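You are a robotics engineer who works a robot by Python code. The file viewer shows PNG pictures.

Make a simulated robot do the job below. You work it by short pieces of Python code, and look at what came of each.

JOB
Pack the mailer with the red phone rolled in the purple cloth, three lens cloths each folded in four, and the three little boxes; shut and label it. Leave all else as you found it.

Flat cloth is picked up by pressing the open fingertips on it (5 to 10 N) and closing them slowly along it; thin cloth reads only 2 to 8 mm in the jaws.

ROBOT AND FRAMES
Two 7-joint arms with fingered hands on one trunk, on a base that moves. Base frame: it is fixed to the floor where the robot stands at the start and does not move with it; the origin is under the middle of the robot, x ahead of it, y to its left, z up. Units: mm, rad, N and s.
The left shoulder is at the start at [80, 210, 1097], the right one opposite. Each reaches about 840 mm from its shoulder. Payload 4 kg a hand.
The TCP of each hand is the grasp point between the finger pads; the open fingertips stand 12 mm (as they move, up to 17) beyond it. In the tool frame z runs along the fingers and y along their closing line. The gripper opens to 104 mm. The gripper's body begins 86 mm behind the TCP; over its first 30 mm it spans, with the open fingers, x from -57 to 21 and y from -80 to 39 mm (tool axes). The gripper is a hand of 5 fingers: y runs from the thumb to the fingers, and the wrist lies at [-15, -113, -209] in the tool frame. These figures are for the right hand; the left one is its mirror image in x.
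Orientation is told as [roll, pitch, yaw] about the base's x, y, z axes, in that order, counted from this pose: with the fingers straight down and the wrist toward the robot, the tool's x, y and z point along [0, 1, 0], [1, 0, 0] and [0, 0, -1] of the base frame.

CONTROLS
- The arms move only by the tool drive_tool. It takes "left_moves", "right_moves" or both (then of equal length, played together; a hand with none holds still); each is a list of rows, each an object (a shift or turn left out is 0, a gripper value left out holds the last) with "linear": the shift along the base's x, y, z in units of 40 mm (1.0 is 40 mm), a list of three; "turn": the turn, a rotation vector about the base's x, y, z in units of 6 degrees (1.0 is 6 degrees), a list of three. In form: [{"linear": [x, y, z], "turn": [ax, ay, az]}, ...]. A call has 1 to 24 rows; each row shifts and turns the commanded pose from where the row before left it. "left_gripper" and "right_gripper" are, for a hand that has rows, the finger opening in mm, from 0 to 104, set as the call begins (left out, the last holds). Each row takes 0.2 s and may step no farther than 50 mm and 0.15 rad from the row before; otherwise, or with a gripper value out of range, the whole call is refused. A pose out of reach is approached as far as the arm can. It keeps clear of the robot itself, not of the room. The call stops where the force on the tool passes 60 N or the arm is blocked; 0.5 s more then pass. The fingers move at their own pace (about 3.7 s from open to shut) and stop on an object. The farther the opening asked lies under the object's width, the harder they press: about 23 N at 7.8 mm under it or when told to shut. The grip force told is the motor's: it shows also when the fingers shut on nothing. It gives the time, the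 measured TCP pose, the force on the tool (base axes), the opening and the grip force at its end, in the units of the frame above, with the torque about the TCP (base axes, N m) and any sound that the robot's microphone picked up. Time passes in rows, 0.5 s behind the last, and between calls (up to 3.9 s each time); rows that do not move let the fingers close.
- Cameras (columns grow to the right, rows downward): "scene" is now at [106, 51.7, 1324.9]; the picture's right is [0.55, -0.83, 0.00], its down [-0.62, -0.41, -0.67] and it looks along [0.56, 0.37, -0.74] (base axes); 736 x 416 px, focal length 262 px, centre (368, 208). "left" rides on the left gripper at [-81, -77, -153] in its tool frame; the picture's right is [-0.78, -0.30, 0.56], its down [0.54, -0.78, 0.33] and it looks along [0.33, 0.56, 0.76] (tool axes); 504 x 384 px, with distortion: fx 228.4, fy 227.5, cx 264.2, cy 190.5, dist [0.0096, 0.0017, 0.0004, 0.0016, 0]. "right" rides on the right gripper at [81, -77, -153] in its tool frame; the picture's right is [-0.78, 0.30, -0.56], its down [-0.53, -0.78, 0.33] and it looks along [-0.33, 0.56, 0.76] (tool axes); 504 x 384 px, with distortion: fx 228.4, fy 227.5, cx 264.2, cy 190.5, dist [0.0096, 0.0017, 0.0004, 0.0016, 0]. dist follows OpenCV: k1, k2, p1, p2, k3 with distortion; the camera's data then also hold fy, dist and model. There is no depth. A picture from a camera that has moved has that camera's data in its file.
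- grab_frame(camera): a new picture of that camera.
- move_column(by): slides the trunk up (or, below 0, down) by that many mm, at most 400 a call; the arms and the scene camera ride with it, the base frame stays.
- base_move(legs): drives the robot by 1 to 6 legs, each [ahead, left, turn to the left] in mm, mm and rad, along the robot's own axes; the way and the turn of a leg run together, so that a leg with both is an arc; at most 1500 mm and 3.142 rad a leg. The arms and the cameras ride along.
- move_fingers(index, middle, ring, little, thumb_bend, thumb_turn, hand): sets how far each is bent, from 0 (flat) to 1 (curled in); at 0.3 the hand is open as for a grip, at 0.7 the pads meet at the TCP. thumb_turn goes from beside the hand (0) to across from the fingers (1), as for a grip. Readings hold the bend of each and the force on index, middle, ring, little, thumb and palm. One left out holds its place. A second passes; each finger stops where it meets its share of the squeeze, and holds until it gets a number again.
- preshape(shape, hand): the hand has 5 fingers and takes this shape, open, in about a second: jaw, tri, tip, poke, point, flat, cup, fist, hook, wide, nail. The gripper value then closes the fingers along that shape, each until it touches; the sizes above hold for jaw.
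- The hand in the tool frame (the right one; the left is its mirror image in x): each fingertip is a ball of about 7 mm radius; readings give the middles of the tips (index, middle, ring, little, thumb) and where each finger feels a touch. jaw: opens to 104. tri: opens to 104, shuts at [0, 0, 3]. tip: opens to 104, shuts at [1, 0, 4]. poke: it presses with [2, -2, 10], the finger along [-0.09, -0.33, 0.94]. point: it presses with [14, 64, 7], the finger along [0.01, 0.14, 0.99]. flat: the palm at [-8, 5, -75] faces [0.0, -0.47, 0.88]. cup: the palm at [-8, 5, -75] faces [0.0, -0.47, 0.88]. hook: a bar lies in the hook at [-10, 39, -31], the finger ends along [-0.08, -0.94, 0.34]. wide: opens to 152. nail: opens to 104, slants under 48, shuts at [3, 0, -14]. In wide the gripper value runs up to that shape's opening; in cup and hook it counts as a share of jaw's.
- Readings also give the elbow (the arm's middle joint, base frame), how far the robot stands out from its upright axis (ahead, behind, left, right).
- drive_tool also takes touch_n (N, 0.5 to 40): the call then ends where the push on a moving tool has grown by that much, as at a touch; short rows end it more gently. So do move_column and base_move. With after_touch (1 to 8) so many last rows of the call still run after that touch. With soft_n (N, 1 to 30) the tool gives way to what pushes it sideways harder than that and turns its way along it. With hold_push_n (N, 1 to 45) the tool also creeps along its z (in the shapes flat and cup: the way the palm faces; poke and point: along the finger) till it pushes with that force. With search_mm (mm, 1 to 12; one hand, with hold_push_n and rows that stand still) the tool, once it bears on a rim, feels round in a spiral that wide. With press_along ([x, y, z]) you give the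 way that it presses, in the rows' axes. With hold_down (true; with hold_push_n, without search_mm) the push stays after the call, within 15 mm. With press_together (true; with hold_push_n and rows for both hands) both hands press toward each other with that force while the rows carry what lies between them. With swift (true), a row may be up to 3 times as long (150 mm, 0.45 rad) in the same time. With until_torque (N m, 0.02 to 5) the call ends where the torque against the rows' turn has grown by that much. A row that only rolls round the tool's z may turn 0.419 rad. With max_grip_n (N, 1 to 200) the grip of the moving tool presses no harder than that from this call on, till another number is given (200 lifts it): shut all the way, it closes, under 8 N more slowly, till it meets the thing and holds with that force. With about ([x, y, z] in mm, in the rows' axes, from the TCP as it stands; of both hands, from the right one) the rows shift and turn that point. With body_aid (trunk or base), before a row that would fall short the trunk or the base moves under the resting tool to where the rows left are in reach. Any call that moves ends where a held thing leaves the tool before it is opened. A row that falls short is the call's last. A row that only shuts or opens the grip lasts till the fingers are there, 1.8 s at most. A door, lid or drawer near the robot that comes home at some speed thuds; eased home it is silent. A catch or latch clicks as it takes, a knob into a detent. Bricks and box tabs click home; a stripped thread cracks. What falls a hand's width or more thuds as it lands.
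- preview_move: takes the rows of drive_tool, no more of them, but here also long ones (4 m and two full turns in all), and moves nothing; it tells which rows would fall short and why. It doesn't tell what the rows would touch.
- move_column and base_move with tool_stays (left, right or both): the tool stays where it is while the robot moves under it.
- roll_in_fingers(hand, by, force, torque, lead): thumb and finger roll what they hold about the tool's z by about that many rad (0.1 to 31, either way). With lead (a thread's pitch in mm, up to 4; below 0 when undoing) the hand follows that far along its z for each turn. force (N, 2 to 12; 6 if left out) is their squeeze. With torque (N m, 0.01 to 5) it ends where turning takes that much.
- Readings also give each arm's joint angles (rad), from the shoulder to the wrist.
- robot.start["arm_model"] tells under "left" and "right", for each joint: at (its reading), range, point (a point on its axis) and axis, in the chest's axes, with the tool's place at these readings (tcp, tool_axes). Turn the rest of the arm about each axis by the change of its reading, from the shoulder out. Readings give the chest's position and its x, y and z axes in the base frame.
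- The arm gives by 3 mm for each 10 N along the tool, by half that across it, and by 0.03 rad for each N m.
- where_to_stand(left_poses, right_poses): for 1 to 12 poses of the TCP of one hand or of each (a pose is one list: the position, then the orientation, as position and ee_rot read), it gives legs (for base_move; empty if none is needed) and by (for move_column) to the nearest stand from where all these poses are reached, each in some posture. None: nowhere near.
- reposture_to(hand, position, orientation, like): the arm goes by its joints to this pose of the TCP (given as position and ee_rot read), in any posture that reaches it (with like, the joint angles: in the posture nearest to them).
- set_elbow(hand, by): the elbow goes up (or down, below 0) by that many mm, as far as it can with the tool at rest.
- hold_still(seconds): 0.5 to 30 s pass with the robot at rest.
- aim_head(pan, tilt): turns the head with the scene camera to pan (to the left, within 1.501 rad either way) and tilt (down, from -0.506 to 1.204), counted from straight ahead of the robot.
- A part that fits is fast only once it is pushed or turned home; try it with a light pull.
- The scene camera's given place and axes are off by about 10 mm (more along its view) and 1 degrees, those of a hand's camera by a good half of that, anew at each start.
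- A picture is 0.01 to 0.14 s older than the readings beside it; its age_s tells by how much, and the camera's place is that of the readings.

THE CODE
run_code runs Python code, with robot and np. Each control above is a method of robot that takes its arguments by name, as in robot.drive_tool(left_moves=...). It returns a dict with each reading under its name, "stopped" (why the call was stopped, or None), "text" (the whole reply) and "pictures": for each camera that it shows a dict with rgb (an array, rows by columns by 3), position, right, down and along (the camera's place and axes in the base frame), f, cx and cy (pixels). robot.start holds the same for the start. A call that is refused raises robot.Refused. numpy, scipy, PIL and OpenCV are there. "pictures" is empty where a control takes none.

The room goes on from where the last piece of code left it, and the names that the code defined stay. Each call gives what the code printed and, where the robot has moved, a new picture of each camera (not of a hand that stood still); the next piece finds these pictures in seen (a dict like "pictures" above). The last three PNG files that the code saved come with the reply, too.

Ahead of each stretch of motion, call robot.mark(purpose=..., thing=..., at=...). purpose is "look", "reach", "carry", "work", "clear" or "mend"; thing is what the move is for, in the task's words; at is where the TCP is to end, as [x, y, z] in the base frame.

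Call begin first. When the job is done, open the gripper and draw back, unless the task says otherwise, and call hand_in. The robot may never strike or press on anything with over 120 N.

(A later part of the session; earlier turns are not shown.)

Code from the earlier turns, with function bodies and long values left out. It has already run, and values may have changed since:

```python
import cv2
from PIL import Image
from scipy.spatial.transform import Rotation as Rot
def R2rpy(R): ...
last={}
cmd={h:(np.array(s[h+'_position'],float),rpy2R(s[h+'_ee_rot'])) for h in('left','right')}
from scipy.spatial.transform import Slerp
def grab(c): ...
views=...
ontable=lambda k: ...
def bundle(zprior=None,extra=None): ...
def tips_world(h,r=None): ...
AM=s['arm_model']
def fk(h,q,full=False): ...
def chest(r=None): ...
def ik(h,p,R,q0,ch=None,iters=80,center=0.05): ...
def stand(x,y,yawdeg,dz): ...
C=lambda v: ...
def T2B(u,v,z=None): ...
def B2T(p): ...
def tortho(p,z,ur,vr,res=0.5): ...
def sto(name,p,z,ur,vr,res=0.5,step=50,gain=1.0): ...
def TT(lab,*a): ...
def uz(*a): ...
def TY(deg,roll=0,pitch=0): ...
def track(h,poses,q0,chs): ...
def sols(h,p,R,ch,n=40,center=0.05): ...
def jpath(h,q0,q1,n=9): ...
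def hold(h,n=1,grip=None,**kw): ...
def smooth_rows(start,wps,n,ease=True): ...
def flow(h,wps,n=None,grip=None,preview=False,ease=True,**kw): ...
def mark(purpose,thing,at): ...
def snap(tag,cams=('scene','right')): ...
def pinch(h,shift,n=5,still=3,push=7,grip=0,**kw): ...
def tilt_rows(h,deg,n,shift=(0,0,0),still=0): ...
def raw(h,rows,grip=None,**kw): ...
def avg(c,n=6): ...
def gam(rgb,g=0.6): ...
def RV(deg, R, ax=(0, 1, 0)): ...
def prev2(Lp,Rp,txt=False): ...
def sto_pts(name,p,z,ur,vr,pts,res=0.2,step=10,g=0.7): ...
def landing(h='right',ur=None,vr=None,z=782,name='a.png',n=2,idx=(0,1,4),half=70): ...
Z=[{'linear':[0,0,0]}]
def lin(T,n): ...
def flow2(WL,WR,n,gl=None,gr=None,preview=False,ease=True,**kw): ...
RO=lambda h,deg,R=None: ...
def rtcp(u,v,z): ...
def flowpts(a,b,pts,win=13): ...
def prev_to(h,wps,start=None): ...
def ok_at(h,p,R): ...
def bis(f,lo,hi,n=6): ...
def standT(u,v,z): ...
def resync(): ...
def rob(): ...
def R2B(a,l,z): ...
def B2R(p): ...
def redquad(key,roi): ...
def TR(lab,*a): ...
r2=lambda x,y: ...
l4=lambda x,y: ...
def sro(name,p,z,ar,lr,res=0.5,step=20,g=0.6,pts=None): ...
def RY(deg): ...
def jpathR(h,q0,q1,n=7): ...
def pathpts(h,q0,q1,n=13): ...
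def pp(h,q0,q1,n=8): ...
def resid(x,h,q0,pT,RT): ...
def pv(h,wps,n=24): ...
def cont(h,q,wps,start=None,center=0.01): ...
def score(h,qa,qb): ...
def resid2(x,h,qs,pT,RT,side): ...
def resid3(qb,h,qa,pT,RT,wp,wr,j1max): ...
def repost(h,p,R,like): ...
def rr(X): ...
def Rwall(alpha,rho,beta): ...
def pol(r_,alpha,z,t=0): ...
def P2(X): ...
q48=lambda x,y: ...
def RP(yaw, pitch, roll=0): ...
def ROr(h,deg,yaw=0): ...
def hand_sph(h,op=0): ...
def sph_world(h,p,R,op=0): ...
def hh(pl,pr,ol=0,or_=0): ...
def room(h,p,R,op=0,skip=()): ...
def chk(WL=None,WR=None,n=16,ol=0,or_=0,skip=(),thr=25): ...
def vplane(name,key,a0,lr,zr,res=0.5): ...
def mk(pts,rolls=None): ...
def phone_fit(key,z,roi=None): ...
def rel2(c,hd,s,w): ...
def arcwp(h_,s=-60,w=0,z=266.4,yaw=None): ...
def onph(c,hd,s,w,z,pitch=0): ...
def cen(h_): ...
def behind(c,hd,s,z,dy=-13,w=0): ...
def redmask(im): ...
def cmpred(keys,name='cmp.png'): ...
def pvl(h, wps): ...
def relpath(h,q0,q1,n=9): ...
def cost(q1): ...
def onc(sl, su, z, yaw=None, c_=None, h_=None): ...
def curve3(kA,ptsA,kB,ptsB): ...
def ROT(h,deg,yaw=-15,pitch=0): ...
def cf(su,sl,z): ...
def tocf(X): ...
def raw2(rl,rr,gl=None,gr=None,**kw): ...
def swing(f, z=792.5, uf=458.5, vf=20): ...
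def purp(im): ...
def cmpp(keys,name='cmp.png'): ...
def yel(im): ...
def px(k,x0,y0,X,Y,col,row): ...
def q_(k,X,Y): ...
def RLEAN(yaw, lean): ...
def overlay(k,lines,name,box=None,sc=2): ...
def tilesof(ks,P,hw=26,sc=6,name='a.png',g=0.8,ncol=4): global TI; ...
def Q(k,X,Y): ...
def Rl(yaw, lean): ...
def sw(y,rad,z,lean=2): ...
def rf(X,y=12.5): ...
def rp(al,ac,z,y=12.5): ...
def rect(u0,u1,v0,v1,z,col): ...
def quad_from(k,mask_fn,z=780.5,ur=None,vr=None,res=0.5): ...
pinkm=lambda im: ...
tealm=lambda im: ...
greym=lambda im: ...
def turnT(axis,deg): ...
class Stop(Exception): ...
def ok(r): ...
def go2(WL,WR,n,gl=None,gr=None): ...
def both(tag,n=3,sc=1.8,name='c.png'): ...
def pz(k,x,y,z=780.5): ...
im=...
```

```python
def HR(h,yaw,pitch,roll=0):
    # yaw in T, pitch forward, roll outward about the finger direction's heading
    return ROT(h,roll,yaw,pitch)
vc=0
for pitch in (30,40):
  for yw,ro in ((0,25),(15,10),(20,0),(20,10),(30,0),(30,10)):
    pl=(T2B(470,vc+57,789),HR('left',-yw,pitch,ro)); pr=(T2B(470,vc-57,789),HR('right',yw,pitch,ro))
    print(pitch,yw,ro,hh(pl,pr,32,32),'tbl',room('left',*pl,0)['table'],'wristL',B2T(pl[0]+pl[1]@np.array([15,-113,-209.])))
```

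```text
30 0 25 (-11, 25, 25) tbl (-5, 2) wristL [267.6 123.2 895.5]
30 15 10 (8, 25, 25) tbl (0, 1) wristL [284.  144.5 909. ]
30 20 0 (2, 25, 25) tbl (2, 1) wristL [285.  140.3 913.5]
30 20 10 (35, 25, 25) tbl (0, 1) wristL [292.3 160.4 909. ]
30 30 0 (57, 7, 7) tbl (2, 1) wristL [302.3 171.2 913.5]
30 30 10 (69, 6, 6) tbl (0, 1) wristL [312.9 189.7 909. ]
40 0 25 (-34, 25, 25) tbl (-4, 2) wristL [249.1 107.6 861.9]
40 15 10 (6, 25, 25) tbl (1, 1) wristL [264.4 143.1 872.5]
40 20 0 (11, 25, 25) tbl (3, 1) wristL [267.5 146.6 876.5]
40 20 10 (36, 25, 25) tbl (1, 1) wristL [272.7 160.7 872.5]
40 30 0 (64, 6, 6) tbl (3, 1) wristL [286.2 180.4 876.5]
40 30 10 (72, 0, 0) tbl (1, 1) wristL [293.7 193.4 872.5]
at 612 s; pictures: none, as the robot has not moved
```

```python
def P6(p,R): return [float(x) for x in p]+[float(x) for x in R2rpy(R)]
def pv2(WL,WR):
    rl=[];rr=[]
    for h,W,rows in (('left',WL,rl),('right',WR,rr)):
        p,R=cmd[h]
        for p1,R1 in W:
            rows.append({'linear':list(map(float,(p1-p)/40)),'turn':list(map(float,np.degrees(Rot.from_matrix(R1@R.T).as_rotvec())/6))}); p,R=p1,R1
    t=robot.preview_move(left_moves=rl,right_moves=rr)['text']
    return '\n'.join(l for l in t.split('\n') if not l.startswith(('clock','left_','right_','trunk','robot x','stands','chest','head')))[:900]
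def seq(vc):
    WL=[(T2B(503,vc+52,800),HR('left',-10,0,20)),(T2B(455,vc+66,785),HR('left',-28,38)),(T2B(478,vc+53,780),HR('left',-28,38)),(T2B(468,vc+58,790),HR('left',-28,38)),(T2B(480,vc+58,860),HR('left',-20,15)),(T2B(470,vc+20,925),HR('left',15,0,20)),(T2B(470,vc-30,860),HR('left',15,0,20)),(T2B(470,vc+40,805),HR('left',15,0,20))]
    WR=[(T2B(503,vc-52,800),HR('right',10,0,20)),(T2B(455,vc-66,785),HR('right',28,38)),(T2B(478,vc-53,780),HR('right',28,38)),(T2B(468,vc-58,790),HR('right',28,38)),(T2B(520,vc-50,860),HR('right',50,15)),(T2B(586,vc+20,925),HR('right',90,0,10)),(T2B(586,vc-30,860),HR('right',90,0,10)),(T2B(586,vc+40,805),HR('right',90,0,10))]
    return WL,WR
for vc in (-60,0,30):
    WL,WR=seq(vc)
    print('vc',vc,[hh(a,b)[0] for a,b in zip(WL,WR)])
    print(pv2(WL,WR))
    r=robot.where_to_stand(left_poses=[P6(*w) for w in WL],right_poses=[P6(*w) for w in WR]); print(r['text'][:300])
```

```text
vc -60 [26, 76, 50, 60, 37, 50, 50, 50]
left hand would fall short: row 5, 7, 8 (row 5: the arm would meet the robot's body; short by 34.0 mm and 0.209 rad; another posture of the arm reaches the last pose; with body_aid the robot looks for a place from which the rows are in reach)
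left fingertips at the last pose, as now bent (base frame): [[475.0, 31.0, 802.0], [457.0, 54.0, 854.0], [448.0, 71.0, 856.0], [442.0, 83.0, 857.0], [464.0, 28.0, 801.0]]
right fingertips at the last pose, as now bent (base frame): [[583.0, 45.0, 802.0], [604.0, 43.0, 861.0], [621.0, 43.0, 864.0], [634.0, 45.0, 868.0], [585.0, 31.0, 801.0]]
legs: [[-75.0, 0.0, 0.0]]
by: -100.0
vc 0 [26, 76, 50, 60, 37, 50, 50, 50]
left hand would fall short: row 6, 7 (row 6: the arm would meet the robot's body; short by 63.0 mm and 0.593 rad; another posture of the arm reaches the last pose; with body_aid the robot looks for a place from which the rows are in reach)
left fingertips at the last pose, as now bent (base frame): [[468.0, 91.0, 802.0], [450.0, 114.0, 854.0], [442.0, 131.0, 856.0], [436.0, 142.0, 857.0], [458.0, 87.0, 801.0]]
right fingertips at the last pose, as now bent (base frame): [[576.0, 105.0, 802.0], [598.0, 103.0, 861.0], [615.0, 103.0, 864.0], [628.0, 104.0, 868.0], [579.0, 91.0, 801.0]]
legs: [[0.0, 75.0, 0.0]]
by: 0.0
vc 30 [26, 76, 50, 60, 37, 50, 50, 50]
left hand would fall short: row 6 (row 6: the arm would meet the robot's body; short by 57.0 mm and 0.524 rad; another posture of the arm reaches the last pose; with body_aid the robot looks for a place from which the rows are in reach)
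left fingertips at the last pose, as now bent (base frame): [[465.0, 120.0, 802.0], [447.0, 144.0, 854.0], [438.0, 160.0, 856.0], [433.0, 172.0, 857.0], [454.0, 117.0, 801.0]]
right fingertips at the last pose, as now bent (base frame): [[573.0, 134.0, 802.0], [595.0, 133.0, 861.0], [611.0, 133.0, 864.0], [624.0, 134.0, 868.0], [575.0, 121.0, 801.0]]
legs: [[0.0, 150.0, 0.0]]
by: -100.0
at 612 s; pictures: scene
```

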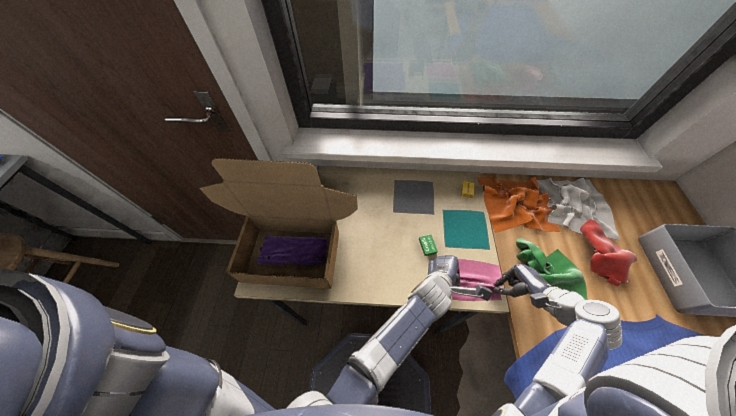

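```python
def shiftW(W,du=0,dv=0,dz=0):
    return [(p-T2B(du,dv,dz),R) for p,R in W]
def lay(vm,phi,b,z,yl,yr,pitch=0,rl=15,rr=10,um=455.5):
    f=np.radians(phi); d=np.array([np.cos(f),np.sin(f)]); e=np.array([np.sin(f),-np.cos(f)]); M=np.array([um,vm])
    a=M+12*e+b*d; c=M+128*e+b*d
    return (T2B(*a,z),HR('left',yl,pitch,rl)),(T2B(*c,z),HR('right',yr,pitch,rr))
def seq(vc,vm,phi,yl,yr,rl=15,rr=10):
    WL=[(T2B(503,vc+52,800),HR('left',-10,0,20)),(T2B(455,vc+66,785),HR('left',-28,38)),(T2B(478,vc+53,780),HR('left',-28,38)),(T2B(468,vc+58,790),HR('left',-28,38)),(T2B(485,vc+58,860),HR('left',-20,15))]
    WR=[(T2B(503,vc-52,800),HR('right',10,0,20)),(T2B(455,vc-66,785),HR('right',28,38)),(T2B(478,vc-53,780),HR('right',28,38)),(T2B(468,vc-58,790),HR('right',28,38)),(T2B(510,vc-55,860),HR('right',45,15))]
    for b,z,pt in ((45,922,0),(-35,832,0),(24,803,-10)):
        l,r_=lay(vm,phi,b,z,yl,yr,pt,rl,rr); WL.append(l); WR.append(r_)
    return WL,WR
for du,dz in ((0,0),(-60,0),(-60,-100),(-100,-100),(-100,-180)):
  for vc,vm,phi,yl,yr in ((0,30,65,20,80),(0,30,65,35,85),(-50,0,65,25,85)):
    WL,WR=seq(vc,vm,phi,yl,yr)
    t=pv2(shiftW(WL,du,0,dz),shiftW(WR,du,0,dz))
    print(du,dz,(vc,vm,phi,yl,yr),[hh(a,b)[0] for a,b in zip(WL,WR)][4:],[l[:130] for l in t.split('\n') if 'fingertips' not in l])
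```

```text
0 0 (0, 30, 65, 20, 80) [39, 48, 48, 31] ["left hand would fall short: row 6 (row 6: the arm would meet the robot's body; short by 52.0 mm and 0.628 rad; another posture of "]
0 0 (0, 30, 65, 35, 85) [39, 40, 40, 20] ['every row is in reach']
0 0 (-50, 0, 65, 25, 85) [39, 47, 47, 31] ["left hand would fall short: row 5 (row 5: the arm would meet the robot's body; short by 22.0 mm and 0.14 rad; another posture of t"]
-60 0 (0, 30, 65, 20, 80) [39, 48, 48, 31] ["left hand would fall short: row 5 (row 5: the arm would meet the robot's body; short by 9.0 mm and 0.052 rad; another posture of t"]
-60 0 (0, 30, 65, 35, 85) [39, 40, 40, 20] ["left hand would fall short: row 5 (row 5: the arm would meet the robot's body; short by 9.0 mm and 0.052 rad; another posture of t"]
-60 0 (-50, 0, 65, 25, 85) [39, 47, 47, 31] ["left hand would fall short: row 5, 7 (row 5: the arm would meet the robot's body; short by 17.0 mm and 0.105 rad; another posture "]
-60 -100 (0, 30, 65, 20, 80) [39, 48, 48, 31] ["left hand would fall short: row 5 (row 5: the arm would meet the robot's body; short by 16.0 mm and 0.087 rad; another posture of "]
-60 -100 (0, 30, 65, 35, 85) [39, 40, 40, 20] ["left hand would fall short: row 5 (row 5: the arm would meet the robot's body; short by 16.0 mm and 0.087 rad; another posture of "]
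-60 -100 (-50, 0, 65, 25, 85) [39, 47, 47, 31] ["left hand would fall short: row 5 (row 5: the arm would meet the robot's body; short by 18.0 mm and 0.105 rad; another posture of "]
-100 -100 (0, 30, 65, 20, 80) [39, 48, 48, 31] ["left hand would fall short: row 5 (row 5: the arm would meet the robot's body; short by 27.0 mm and 0.157 rad; another posture of "]
-100 -100 (0, 30, 65, 35, 85) [39, 40, 40, 20] ["left hand would fall short: row 5 (row 5: the arm would meet the robot's body; short by 27.0 mm and 0.157 rad; another posture of "]
-100 -100 (-50, 0, 65, 25, 85) [39, 47, 47, 31] ["left hand would fall short: row 5 (row 5: the arm would meet the robot's body; short by 32.0 mm and 0.192 rad; another posture of "]
-100 -180 (0, 30, 65, 20, 80) [39, 48, 48, 31] ["left hand would fall short: row 5 (row 5: the arm would meet the robot's body; short by 35.0 mm and 0.209 rad; another posture of "]
-100 -180 (0, 30, 65, 35, 85) [39, 40, 40, 20] ["left hand would fall short: row 5 (row 5: the arm would meet the robot's body; short by 35.0 mm and 0.209 rad; another posture of "]
-100 -180 (-50, 0, 65, 25, 85) [39, 47, 47, 31] ['every row is in reach']
at 612 s; pictures: scene
```

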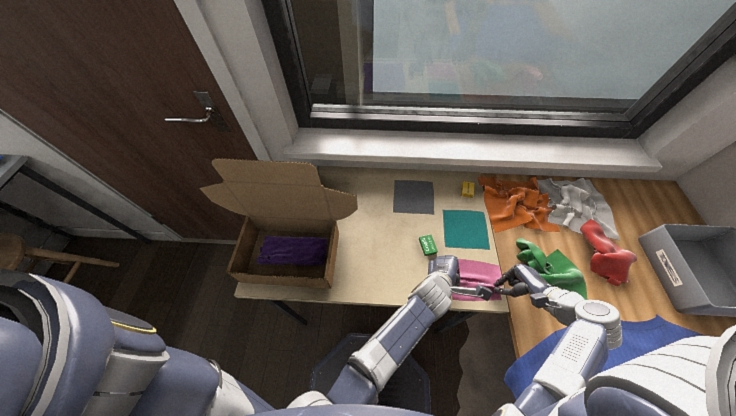

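```python
print(AM['left']['range']); print(AM['right']['range'])
ch=chest(); print('shoulder',B2T(ch[0]+ch[1]@np.array(AM['left']['point'][1])))
WL,WR=seq(0,30,65,30,85)
for h,W in (('left',WL),('right',WR)):
  print(h,last[h+'_joint angles'],B2T(last[h+'_elbow']))
  for i,w in enumerate(W):
    print(i,[(round(s[0],2),s[1],s[2].round(2).tolist(),B2T(s[3]).round().tolist()) for s in sols(h,*w,ch,n=12)[:3]])
```

```text
[[-1.8675, 1.8675], [-1.15192, 2.16421], [-2.56563, 2.56563], [0.03491, 2.56563], [-2.86234, 2.86234], [-2.00713, 2.00713], [-3.00197, 3.00197]]
[[-1.8675, 1.8675], [-1.15192, 2.16421], [-2.56563, 2.56563], [0.03491, 2.56563], [-2.86234, 2.86234], [-2.00713, 2.00713], [-3.00197, 3.00197]]
shoulder [ 289.3  256.9 1335.6]
left [1.299, -0.543, -1.768, 1.016, -0.735, -0.424, 0.925] [ 230.5  119.4 1076. ]
0 [(np.float64(0.74), 2, [-0.45, -0.41, -0.15, 1.65, -0.07, -0.52, 0.55], [166.0, 320.0, 1069.0]), (np.float64(0.6), 2, [0.37, -0.55, -0.52, 1.65, 0.24, -0.56, -0.22], [126.0, 205.0, 1089.0]), (np.float64(0.14), 5, [1.08, -0.84, -0.58, 1.65, -2.72, 0.74, 2.08], [169.0, 56.0, 1147.0])]
1 [(np.float64(0.64), 2, [-0.89, -0.51, -0.24, 1.26, 0.92, 0.82, -0.68], [190.0, 388.0, 1084.0]), (np.float64(0.61), 1, [-1.26, -0.48, -0.16, 1.26, -1.91, -0.97, 2.35], [245.0, 406.0, 1078.0]), (np.float64(0.49), 2, [0.03, -0.66, -0.28, 1.26, -0.38, 0.67, 0.06], [91.0, 256.0, 1110.0])]
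2 [(np.float64(0.71), 2, [-0.92, -0.44, -0.2, 1.22, 0.94, 0.78, -0.69], [203.0, 376.0, 1073.0]), (np.float64(0.53), 2, [0.23, -0.62, -0.33, 1.22, -0.62, 0.68, 0.19], [103.0, 220.0, 1103.0]), (np.float64(0.34), 7, [0.93, -0.75, -0.21, 1.22, 1.66, -1.08, -2.66], [156.0, 84.0, 1129.0])]
3 [(np.float64(0.67), 2, [-1.03, -0.48, -0.18, 1.28, 1.05, 0.83, -0.76], [212.0, 393.0, 1079.0]), (np.float64(0.54), 2, [-0.07, -0.62, -0.32, 1.28, -0.18, 0.61, -0.06], [101.0, 277.0, 1102.0]), (np.float64(0.43), 2, [0.51, -0.73, -0.26, 1.28, -1.05, 0.83, 0.4], [100.0, 158.0, 1124.0])]
4 [(np.float64(0.64), 5, [-0.97, -0.5, -0.13, 1.84, 2.22, 0.79, -1.94], [200.0, 392.0, 1082.0]), (np.float64(0.64), 2, [-0.8, -0.51, -0.22, 1.84, -0.93, -0.73, 1.13], [178.0, 379.0, 1084.0]), (np.float64(0.39), 2, [0.15, -0.76, -0.54, 1.84, -0.55, -0.28, 0.19], [72.0, 233.0, 1129.0])]
5 [(np.float64(0.58), 4, [-0.33, -0.35, -0.7, 1.99, 2.29, 1.43, -1.56], [182.0, 308.0, 1059.0]), (np.float64(0.58), 4, [-0.09, -0.44, -0.84, 1.99, -0.92, -1.32, 1.5], [150.0, 285.0, 1070.0]), (np.float64(0.17), 6, [0.69, 0.46, -2.29, 1.99, -0.33, -1.83, 2.17], [392.0, 363.0, 1074.0])]
6 [(np.float64(0.62), 2, [0.31, -0.53, -1.17, 1.54, -1.19, -1.11, 1.78], [133.0, 226.0, 1081.0]), (np.float64(0.53), 2, [0.39, -0.63, -1.13, 1.54, 1.86, 1.01, -1.4], [113.0, 205.0, 1097.0]), (np.float64(0.52), 6, [-0.4, -0.11, -0.96, 1.54, -0.78, -1.49, 2.04], [256.0, 290.0, 1039.0])]
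7 [(np.float64(0.86), 6, [-0.61, -0.28, -0.38, 1.65, -0.61, -1.15, 1.74], [211.0, 322.0, 1053.0]), (np.float64(0.44), 5, [-0.04, -0.4, -0.72, 1.65, 2.42, 1.02, -1.6], [159.0, 276.0, 1065.0]), (np.float64(0.3), 5, [-0.78, -0.27, -0.27, 1.65, 2.56, 1.18, -1.36], [223.0, 330.0, 1051.0])]
right [-0.353, -0.171, 1.189, 1.391, 0.946, -1.215, -0.89] [ 229.6 -162.2 1040. ]
0 [(np.float64(0.6), 2, [0.38, -0.55, -0.18, 1.72, 0.64, -0.77, -0.69], [127.0, -101.0, 1090.0]), (np.float64(0.57), 2, [-0.68, -0.58, 0.25, 1.72, 0.43, -0.46, 0.15], [148.0, -272.0, 1093.0]), (np.float64(0.46), 2, [-1.24, -0.69, 0.4, 1.72, -0.05, -0.39, 0.99], [217.0, -355.0, 1115.0])]
1 [(np.float64(0.51), 2, [0.82, -0.64, 0.11, 1.29, 1.59, -1.31, -2.47], [159.0, -18.0, 1107.0]), (np.float64(0.5), 2, [0.69, -0.65, 0.11, 1.29, -1.44, 1.22, 0.67], [139.0, -36.0, 1108.0]), (np.float64(0.45), 7, [-1.41, -0.7, -0.07, 1.29, -1.95, -1.06, 2.55], [260.0, -368.0, 1116.0])]
2 [(np.float64(0.53), 2, [0.68, -0.62, 0.02, 1.27, -1.41, 1.14, 0.66], [142.0, -42.0, 1103.0]), (np.float64(0.53), 7, [0.73, -0.62, 0.02, 1.27, 1.69, -1.16, -2.47], [148.0, -35.0, 1103.0]), (np.float64(0.52), 2, [-0.19, -0.63, 0.03, 1.27, -0.48, 0.72, 0.3], [100.0, -199.0, 1104.0])]
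3 [(np.float64(0.5), 2, [0.73, -0.66, 0.05, 1.32, 1.67, -1.19, -2.45], [142.0, -30.0, 1109.0]), (np.float64(0.49), 2, [0.4, -0.67, 0.05, 1.32, -1.18, 1.0, 0.64], [106.0, -84.0, 1111.0]), (np.float64(0.46), 1, [-1.41, -0.69, -0.02, 1.32, -1.95, -1.0, 2.53], [258.0, -366.0, 1115.0])]
4 [(np.float64(0.55), 2, [-0.34, -0.6, 0.22, 1.87, 0.98, -0.69, -1.17], [114.0, -221.0, 1098.0]), (np.float64(0.32), 2, [-1.27, -0.84, 0.46, 1.87, 0.35, -0.22, 0.03], [214.0, -385.0, 1146.0]), (np.float64(0.17), 2, [-1.65, -0.98, 0.44, 1.87, 2.4, 0.3, -1.75], [304.0, -422.0, 1182.0])]
5 [(np.float64(0.74), 3, [0.73, 1.04, -1.83, 1.53, 1.6, -0.91, -0.74], [474.0, -350.0, 1185.0]), (np.float64(0.44), 6, [0.5, 0.36, -0.88, 1.53, 0.92, -1.56, -0.96], [366.0, -220.0, 1049.0]), (np.float64(0.43), 6, [0.47, 0.35, -0.84, 1.53, -2.24, 1.57, 2.18], [365.0, -217.0, 1048.0])]
6 [(np.float64(0.71), 3, [1.11, 0.7, -1.85, 1.42, 1.39, -1.06, -1.11], [363.0, -347.0, 1108.0]), (np.float64(0.7), 1, [1.17, 0.52, -1.7, 1.42, -1.94, 1.23, 1.98], [333.0, -310.0, 1075.0]), (np.float64(0.44), 6, [0.85, 0.14, -0.92, 1.42, -2.37, 1.57, 1.75], [298.0, -194.0, 1035.0])]
7 [(np.float64(0.93), 3, [0.66, 0.66, -1.63, 1.23, 1.19, -1.07, -0.89], [425.0, -290.0, 1097.0]), (np.float64(0.61), 5, [0.59, 0.41, -1.22, 1.23, -2.25, 1.28, 2.12], [376.0, -241.0, 1056.0]), (np.float64(0.59), 6, [0.21, 0.25, -0.58, 1.23, 0.64, -1.42, -1.17], [347.0, -185.0, 1040.0])]
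at 612 s; pictures: none, as the robot has not moved
```

```python
resync()
RL=ROT('left',27,0,-4); RR=ROT('right',25,0,-4)
WL=[(T2B(553,-183,811),cmd['left'][1]),(T2B(526,-183,810),RL),(T2B(519,-183,798),RL)]
WR=[(T2B(544,-293,813),cmd['right'][1]),(T2B(526,-290,812),RR),(T2B(519,-288,798),RR)]
chk(WL,WR,8,18,18)
mark('mend','pink lens cloth',T2B(519,-236,793))
r=ok(raw2(Z*2,Z*2,gl=18,gr=18))
r=go2(WL,WR,7)
both(133)
sto('a.png',C('L133'),780.5,(470,680),(-330,-130),0.3,20)
```

```text
hand-hand min (40, 25, 25) row 7 | tcp dist [111, 110, 108, 107, 105]
   left {'table': ((-3, 2), 8)}
   right {'table': ((-2, 2), 8), 'wood': ((-8, 2), 7)}
t 612.9 stopped: None
left pos [570.4, -121.0, 801.8] rot [-0.476, 0.004, 0.021] F [-1.1, 0.1, 0.2] T [-0.04, -0.11, -0.13] open 18.0 grip 0.1 ff [0.0, 0.0, 0.0, 0.0, 0.0, 0.1] elb [216.0, 144.0, 1076.0]
right pos [573.6, -232.1, 802.6] rot [0.435, 0.005, 0.038] F [-1.8, 1.0, 2.3] T [-0.45, 0.09, -0.14] open 18.0 grip 0.1 ff [0.1, 0.0, 0.0, 0.0, 0.1, 0.0] elb [247.0, -136.0, 1040.0]
  > left joints allow a turn about the tool's z of: [0.524, -1.396]
  > right joints allow a turn about the tool's z of: [4.014, -2.094]
   left T: [ 553.7 -182.9  801.8] touch None
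   right T: [ 544.7 -293.6  802.6] touch None
t 614.7 stopped: None
left pos [536.0, -125.3, 798.4] rot [-0.471, 0.063, 0.08] F [0.2, -0.9, 1.7] T [0.19, 0.0, -0.15] open 17.8 grip 0.1 ff [0.0, 0.0, 0.1, 0.0, 0.0, 0.1] elb [193.0, 141.0, 1083.0]
right pos [547.5, -229.1, 797.5] rot [0.44, 0.063, 0.134] F [0.2, 0.2, -0.1] T [-0.18, 0.14, 0.07] open 18.0 grip 0.2 ff [0.0, 0.1, 0.0, 0.0, 0.1, 0.1] elb [247.0, -137.0, 1040.0]
  > left joints allow a turn about the tool's z of: [0.524, -1.571]
  > right joints allow a turn about the tool's z of: [4.014, 0.0]
   left T: [ 519.  -183.4  798.4] q [1.164, -0.578, -1.658, 1.051, -0.866, -0.476, 1.089]
   right T: [ 519.1 -287.8  797.5] q [-0.386, -0.173, 1.244, 1.382, 0.901, -1.319, -0.939]
at 615 s; pictures: scene, right, left, c.png, a.png
```

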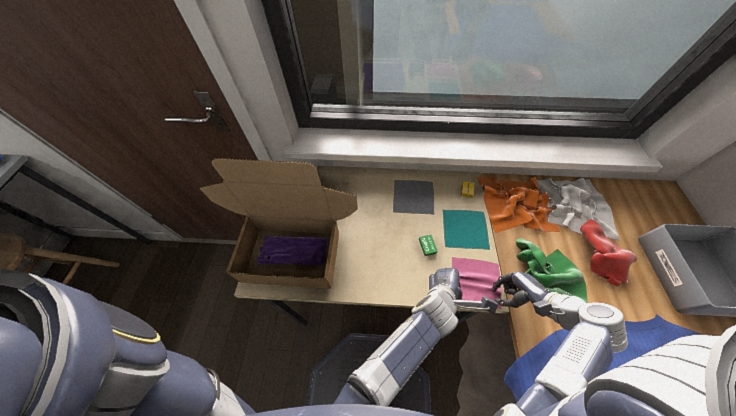

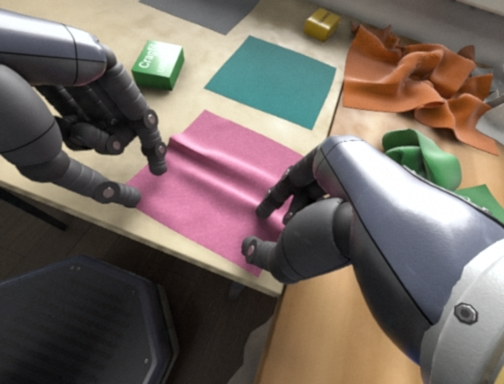

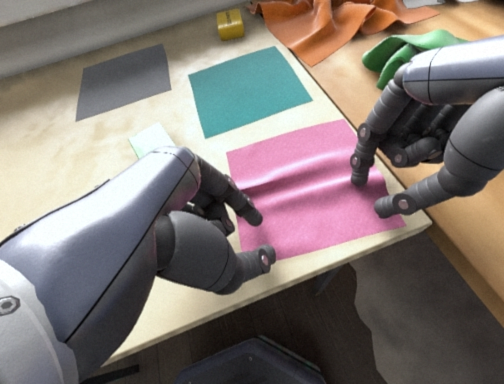

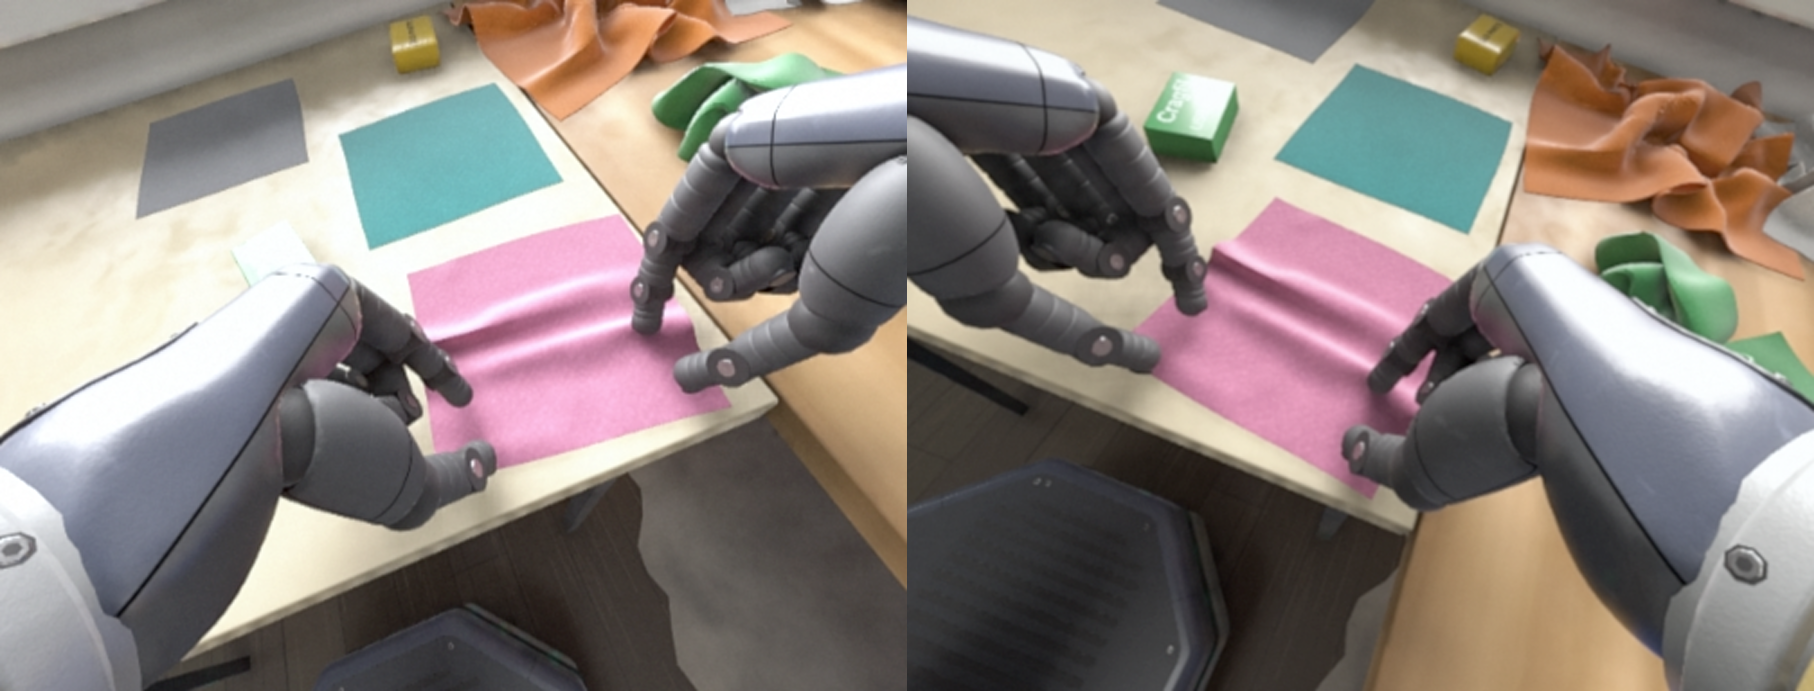

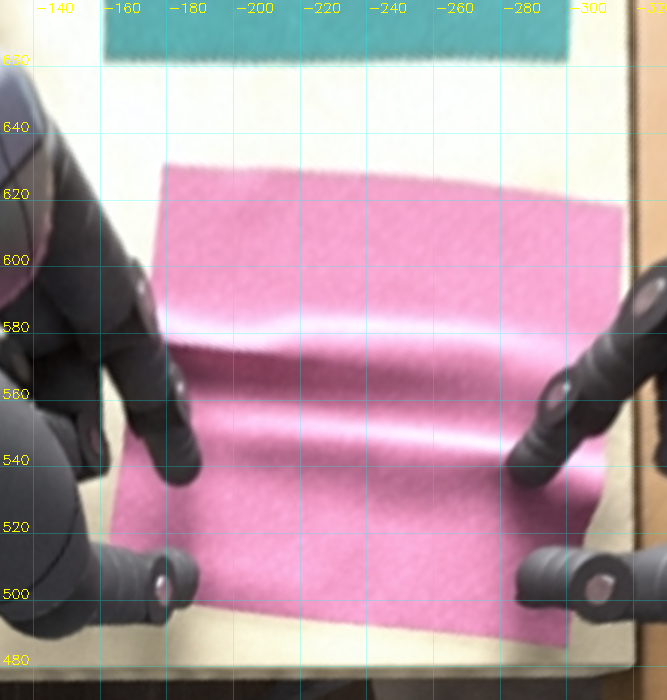

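```python
resync()
r=ok(raw2(lin((0,0,-3),2),lin((-14,0,-2),2)))
r=ok(raw2(Z*3,Z*3,hold_push_n=5,press_along=[0,0,-1]))
resync()
def dragW(h,dl,dyaw):
    p,R=cmd[h]; R1=Rot.from_euler('z',dyaw,degrees=True).as_matrix()@R
    return [(p+T2B(*d,0),Rot.from_euler('z',dyaw*f,degrees=True).as_matrix()@R) for d,f in dl]
WL=dragW('left',[((-2,185),0.9),((-14,226),1),((-42.5,232),1)],6.3)
WR=dragW('right',[((8,185),0.9),((-3,225),1),((-31.3,231),1)],6.3)
print(flow2(WL,WR,18,preview=True))
```

```text
t 615.6 stopped: None
left pos [536.2, -125.2, 795.5] rot [-0.473, 0.061, 0.08] F [-1.2, -0.1, 2.3] T [0.01, -0.01, 0.04] open 17.8 grip 0.0 ff [0.0, 0.0, 0.1, 0.1, 0.1, 0.0] elb [194.0, 141.0, 1083.0]
right pos [533.3, -231.0, 796.0] rot [0.44, 0.063, 0.134] F [-0.6, -0.4, 0.7] T [-0.18, 0.17, 0.07] open 18.0 grip 0.1 ff [0.1, 0.1, 0.0, 0.0, 0.0, 0.0] elb [231.0, -143.0, 1044.0]
  > left joints allow a turn about the tool's z of: [0.524, -1.571]
  > right joints allow a turn about the tool's z of: [4.189, -1.571]
   left T: [ 519.2 -183.3  795.5] touch None
   right T: [ 504.7 -288.1  796. ] touch None
t 616.3 stopped: None
left pos [535.8, -125.3, 793.9] rot [-0.473, 0.061, 0.08] F [-0.7, -0.5, 2.0] T [-0.06, 0.06, 0.02] open 17.8 grip 0.0 ff [0.3, 0.0, 0.0, 0.0, 0.0, 0.0] elb [194.0, 141.0, 1083.0]
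right pos [534.0, -230.6, 793.4] rot [0.44, 0.063, 0.134] F [0.1, -1.0, 2.0] T [-0.16, 0.17, 0.2] open 18.0 grip 0.0 ff [0.8, 0.0, 0.0, 0.0, 0.1, 0.1] elb [232.0, -142.0, 1044.0]
  > left joints allow a turn about the tool's z of: [0.524, -1.571]
  > right joints allow a turn about the tool's z of: [4.014, -1.571]
   left T: [ 518.8 -183.3  793.9] touch [[5.4, 17.7, 12.4], None, None, None, None]
   right T: [ 505.5 -287.8  793.4] touch [[-4.7, 17.1, 11.6], None, None, None, None]
max step 18 mm 0.008 rad: every row is in reach
True
at 616 s; pictures: scene, right, left
```

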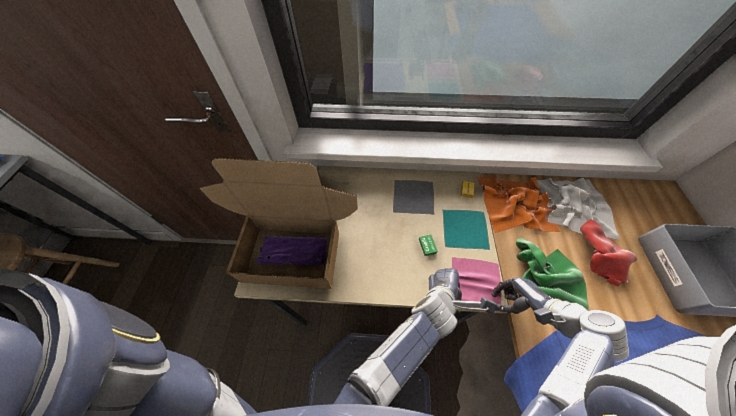

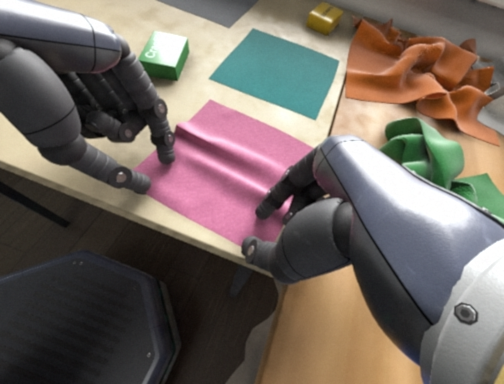

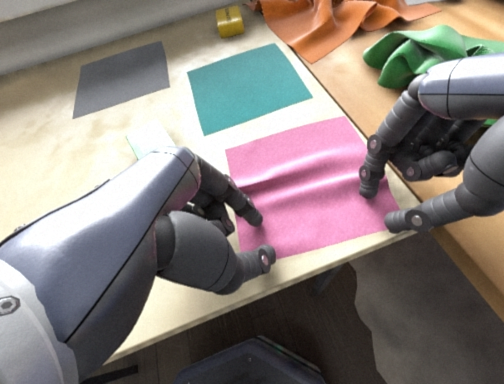

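```python
def drag2(WL,WR,n,f=5,pre=2,**kw):
    rl,el,_=smooth_rows(cmd['left'],WL,n); rr,er,_=smooth_rows(cmd['right'],WR,n)
    return ok(raw2(Z*pre+rl,Z*pre+rr,hold_push_n=f,press_along=[0,0,-1],**kw))
chk(WL,WR,18,18,18)
mark('work','pink lens cloth',T2B(476,-4,793))
r=drag2(WL,WR,18,pre=3)
both(134)
sto('a.png',C('L134'),780.5,(430,640),(-100,100),0.3,20)
```

```text
hand-hand min (40, 25, 25) row 0 | tcp dist [105, 105, 105, 105, 105, 105, 106, 106, 106, 105]
   left {'table': ((-7, 2), 0)}
   right {'table': ((-7, 2), 0), 'wood': ((-8, 2), 0)}
t 621.0 stopped: None
left pos [469.4, 102.3, 793.3] rot [-0.478, 0.056, 0.192] F [1.2, -0.8, 3.9] T [-0.09, -0.2, -0.2] open 19.6 grip 0.0 ff [4.2, 0.0, 0.1, 0.1, 0.0, 0.0] elb [82.0, 274.0, 1093.0]
right pos [477.9, -3.3, 793.6] rot [0.44, 0.052, 0.243] F [2.4, -1.9, 5.1] T [-0.06, 0.3, 0.29] open 18.1 grip 0.0 ff [3.5, 0.0, 0.0, 0.0, 0.1, 0.0] elb [129.0, -177.0, 1098.0]
  > left joints allow a turn about the tool's z of: [1.047, -0.175]
  > right joints allow a turn about the tool's z of: [0.524, -2.094]
   left T: [477.8  50.2 793.3] touch [[4.6, 17.0, 11.1], None, None, None, None]
   right T: [474.7 -55.7 793.6] touch [[-5.3, 17.9, 11.3], None, None, None, None]
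at 621 s; pictures: scene, right, left, c.png, a.png
```

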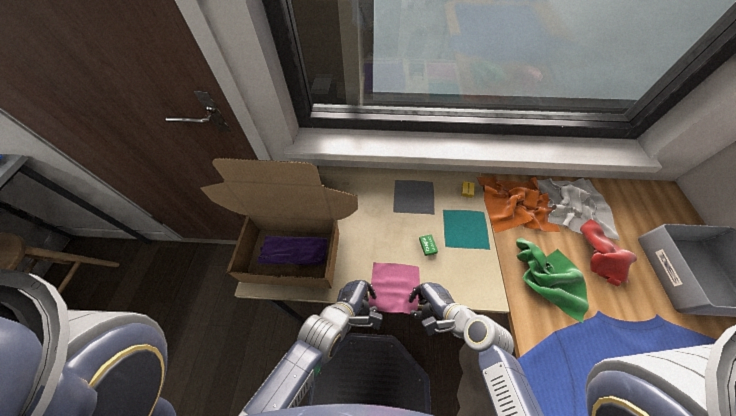

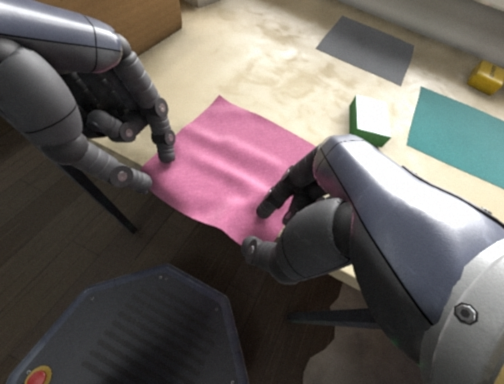

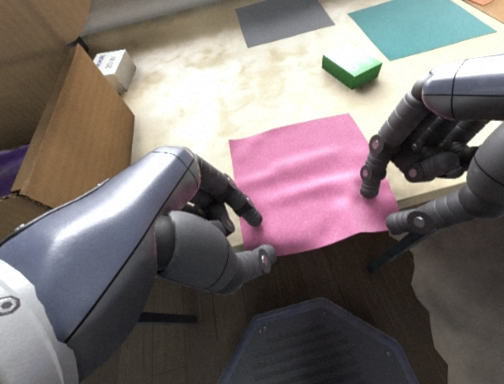

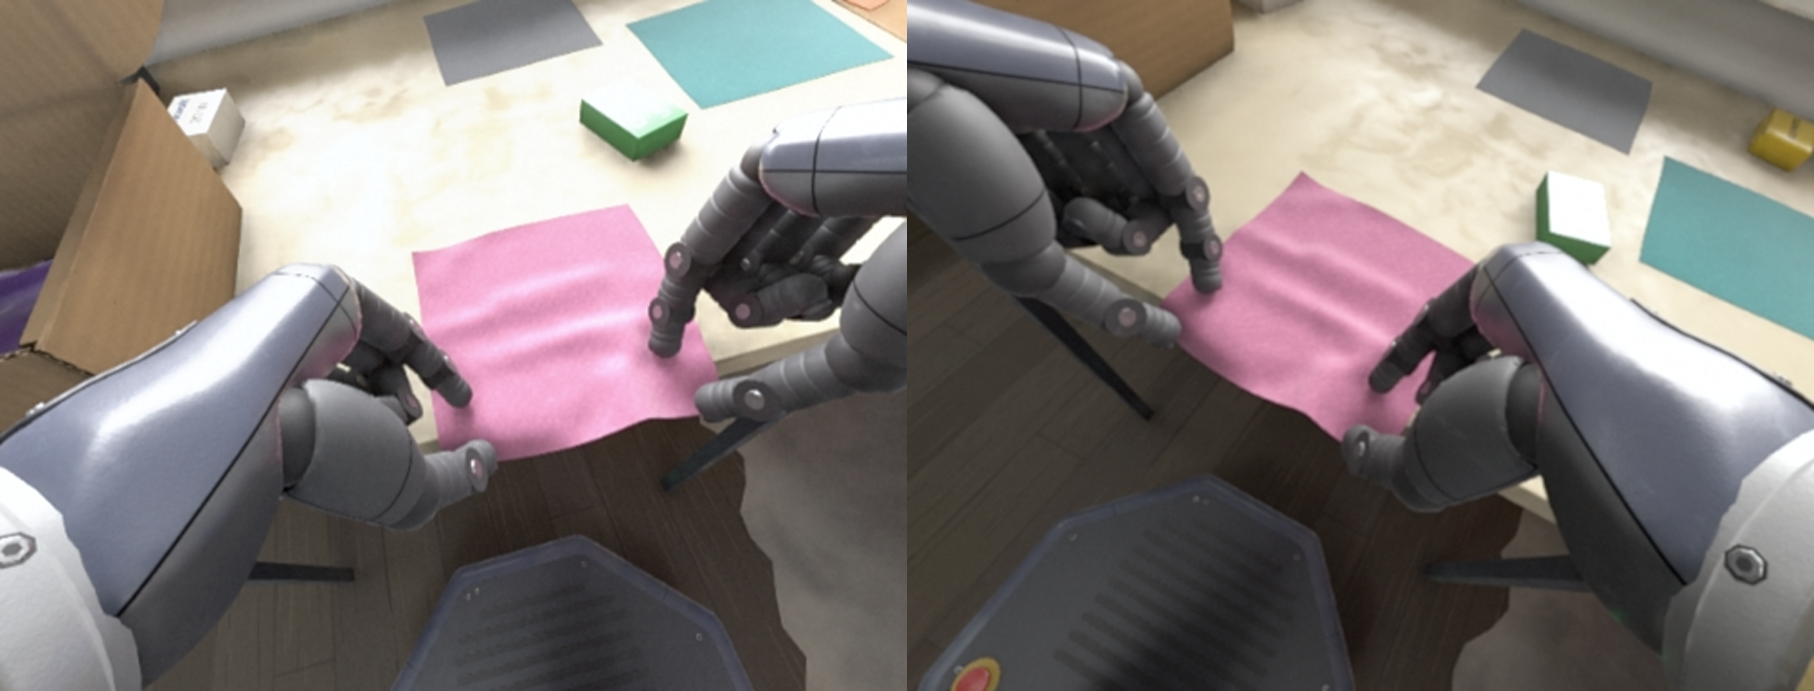

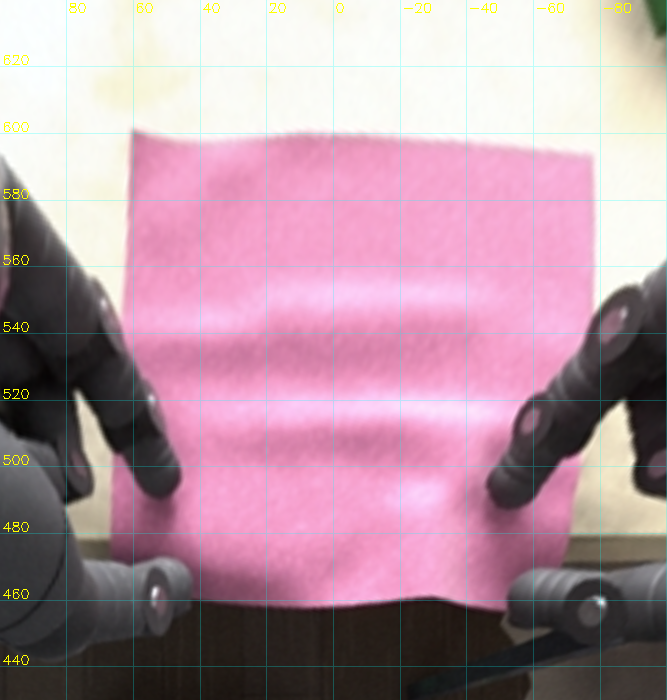

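```python
def tipc(h,f,op):
    sx=1 if h=='right' else -1
    return np.array([2*sx,op/2+7.5-1.0*(op<5),3.8]) if f=='index' else np.array([1*sx,-(op/2+7+min(3,op/8)),3.8])
def at(h,f,PT,R,op): return (T2B(*PT)-R@tipc(h,f,op),R)
def tipsT(h): 
    w=tips_world(h); return B2T(w[0]),B2T(w[4])
resync()
print([tipsT(h) for h in cmd],last['left_fingertips'][0],last['left_fingertips'][4])
PK=dict(left=HR('left',-28,38),right=HR('right',28,38))
def prepick(vl,vr,ue):
    W={}
    for h,v,s in (('left',vl,1),('right',vr,-1)):
        R0=cmd[h][1]; sl=Slerp([0,1],Rot.from_matrix([R0,PK[h]])); th=tipsT(h)[1]
        W[h]=[(cmd[h][0]+T2B(-1,0,11),R0),at(h,'thumb',(ue-16,v+s*8,792),sl(0.6).as_matrix(),34),at(h,'thumb',(ue-18,v+s*12,761),PK[h],34)]
    return W['left'],W['right']
WL,WR=prepick(56,-57,459)
def trace(h,W,n,op):
    for p,R in smooth_rows(cmd[h],W,n)[2]: print('   ',B2T(p+R@tipc(h,'thumb',op)).round(),B2T(p+R@tipc(h,'index',op)).round())
trace('left',WL,12,34)
chk(WL,WR,12,34,34); flow2(WL,WR,12,preview=True)
```

```text
[(array([494.6,  49.2, 788.6]), array([461.3,  47.4, 791.6])), (array([491. , -51.2, 788.8]), array([458. , -56.6, 792. ]))] [-0.4, 16.9, 4.4] [0.0, -16.5, 3.0]
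    [451.  45. 792.] [502.  49. 789.]
    [450.  46. 803.] [501.  49. 801.]
    [448.  48. 801.] [499.  49. 803.]
    [446.  51. 799.] [497.  50. 805.]
    [445.  55. 798.] [496.  52. 807.]
    [444.  58. 796.] [494.  53. 809.]
    [444.  62. 794.] [492.  54. 811.]
    [443.  64. 792.] [489.  54. 813.]
    [442.  65. 789.] [487.  53. 812.]
    [442.  67. 782.] [484.  52. 808.]
    [441.  68. 773.] [480.  50. 802.]
    [441.  68. 765.] [478.  49. 796.]
    [441.  68. 761.] [476.  48. 793.]
hand-hand min (38, 25, 25) row 3 | tcp dist [106, 107, 114, 120, 122, 122, 121]
   left {'table': ((-8, 2), 0)}
   right {'table': ((-7, 2), 0)}
max step 11 mm 0.091 rad: every row is in reach
at 621 s; pictures: scene
```

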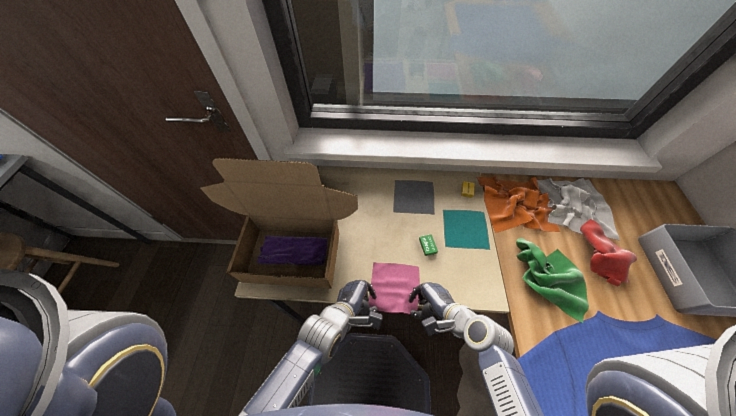

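```python
mark('reach','pink lens cloth',T2B(460,0,780))
r=ok(raw2(lin((-1,0,12),2),lin((-1,0,12),2)))
resync()
r=go2(WL[1:],WR[1:],9,gl=34,gr=34)
print([tipsT(h) for h in cmd])
both(135)
```

```text
t 622.6 stopped: None
left pos [467.4, 99.9, 801.5] rot [-0.475, 0.063, 0.19] F [-0.4, 0.2, 0.5] T [-0.15, -0.19, -0.1] open 18.6 grip 0.1 ff [0.0, 0.0, 0.0, 0.1, 0.1, 0.0] elb [78.0, 272.0, 1095.0]
right pos [477.0, -5.0, 803.6] rot [0.438, 0.059, 0.244] F [1.2, -1.5, 1.6] T [-0.13, 0.32, 0.27] open 17.6 grip 0.0 ff [0.0, 0.0, 0.0, 0.0, 0.0, 0.0] elb [125.0, -176.0, 1100.0]
  > left joints allow a turn about the tool's z of: [1.047, -0.175]
  > right joints allow a turn about the tool's z of: [0.524, -2.094]
   left T: [475.5  48.  801.5] touch None
   right T: [473.6 -57.3 803.6] touch None
t 625.0 stopped: None
left pos [448.1, 110.6, 781.0] rot [0.007, -0.67, -0.382] F [-1.2, 0.7, -0.2] T [-0.08, -0.11, -0.04] open 33.9 grip 0.1 ff [0.0, 0.1, 0.0, 0.0, 0.0, 0.0] elb [66.0, 247.0, 1109.0]
right pos [461.9, -10.6, 779.9] rot [-0.003, -0.661, 0.6] F [0.3, 0.0, 1.5] T [-0.27, 0.2, 0.15] open 32.9 grip 0.1 ff [0.0, 0.0, 0.0, 0.0, 0.1, 0.0] elb [252.0, -324.0, 1114.0]
  > left joints allow a turn about the tool's z of: [2.793, -0.349]
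  > right joints allow a turn about the tool's z of: [3.142, -1.571]
   left T: [457.5  60.8 781. ] q [0.14, -0.658, -0.304, 1.227, -0.503, 0.707, 0.103]
   right T: [457.9 -61.2 779.9] q [-1.183, -0.684, -0.042, 1.269, 0.953, 0.927, -0.508]
[(array([476.6,  51.2, 792.9]), array([442.5,  68.7, 763. ])), (array([476.1, -51.2, 792.2]), array([442.4, -68.9, 762.1]))]
at 625 s; pictures: scene, right, left, c.png
```

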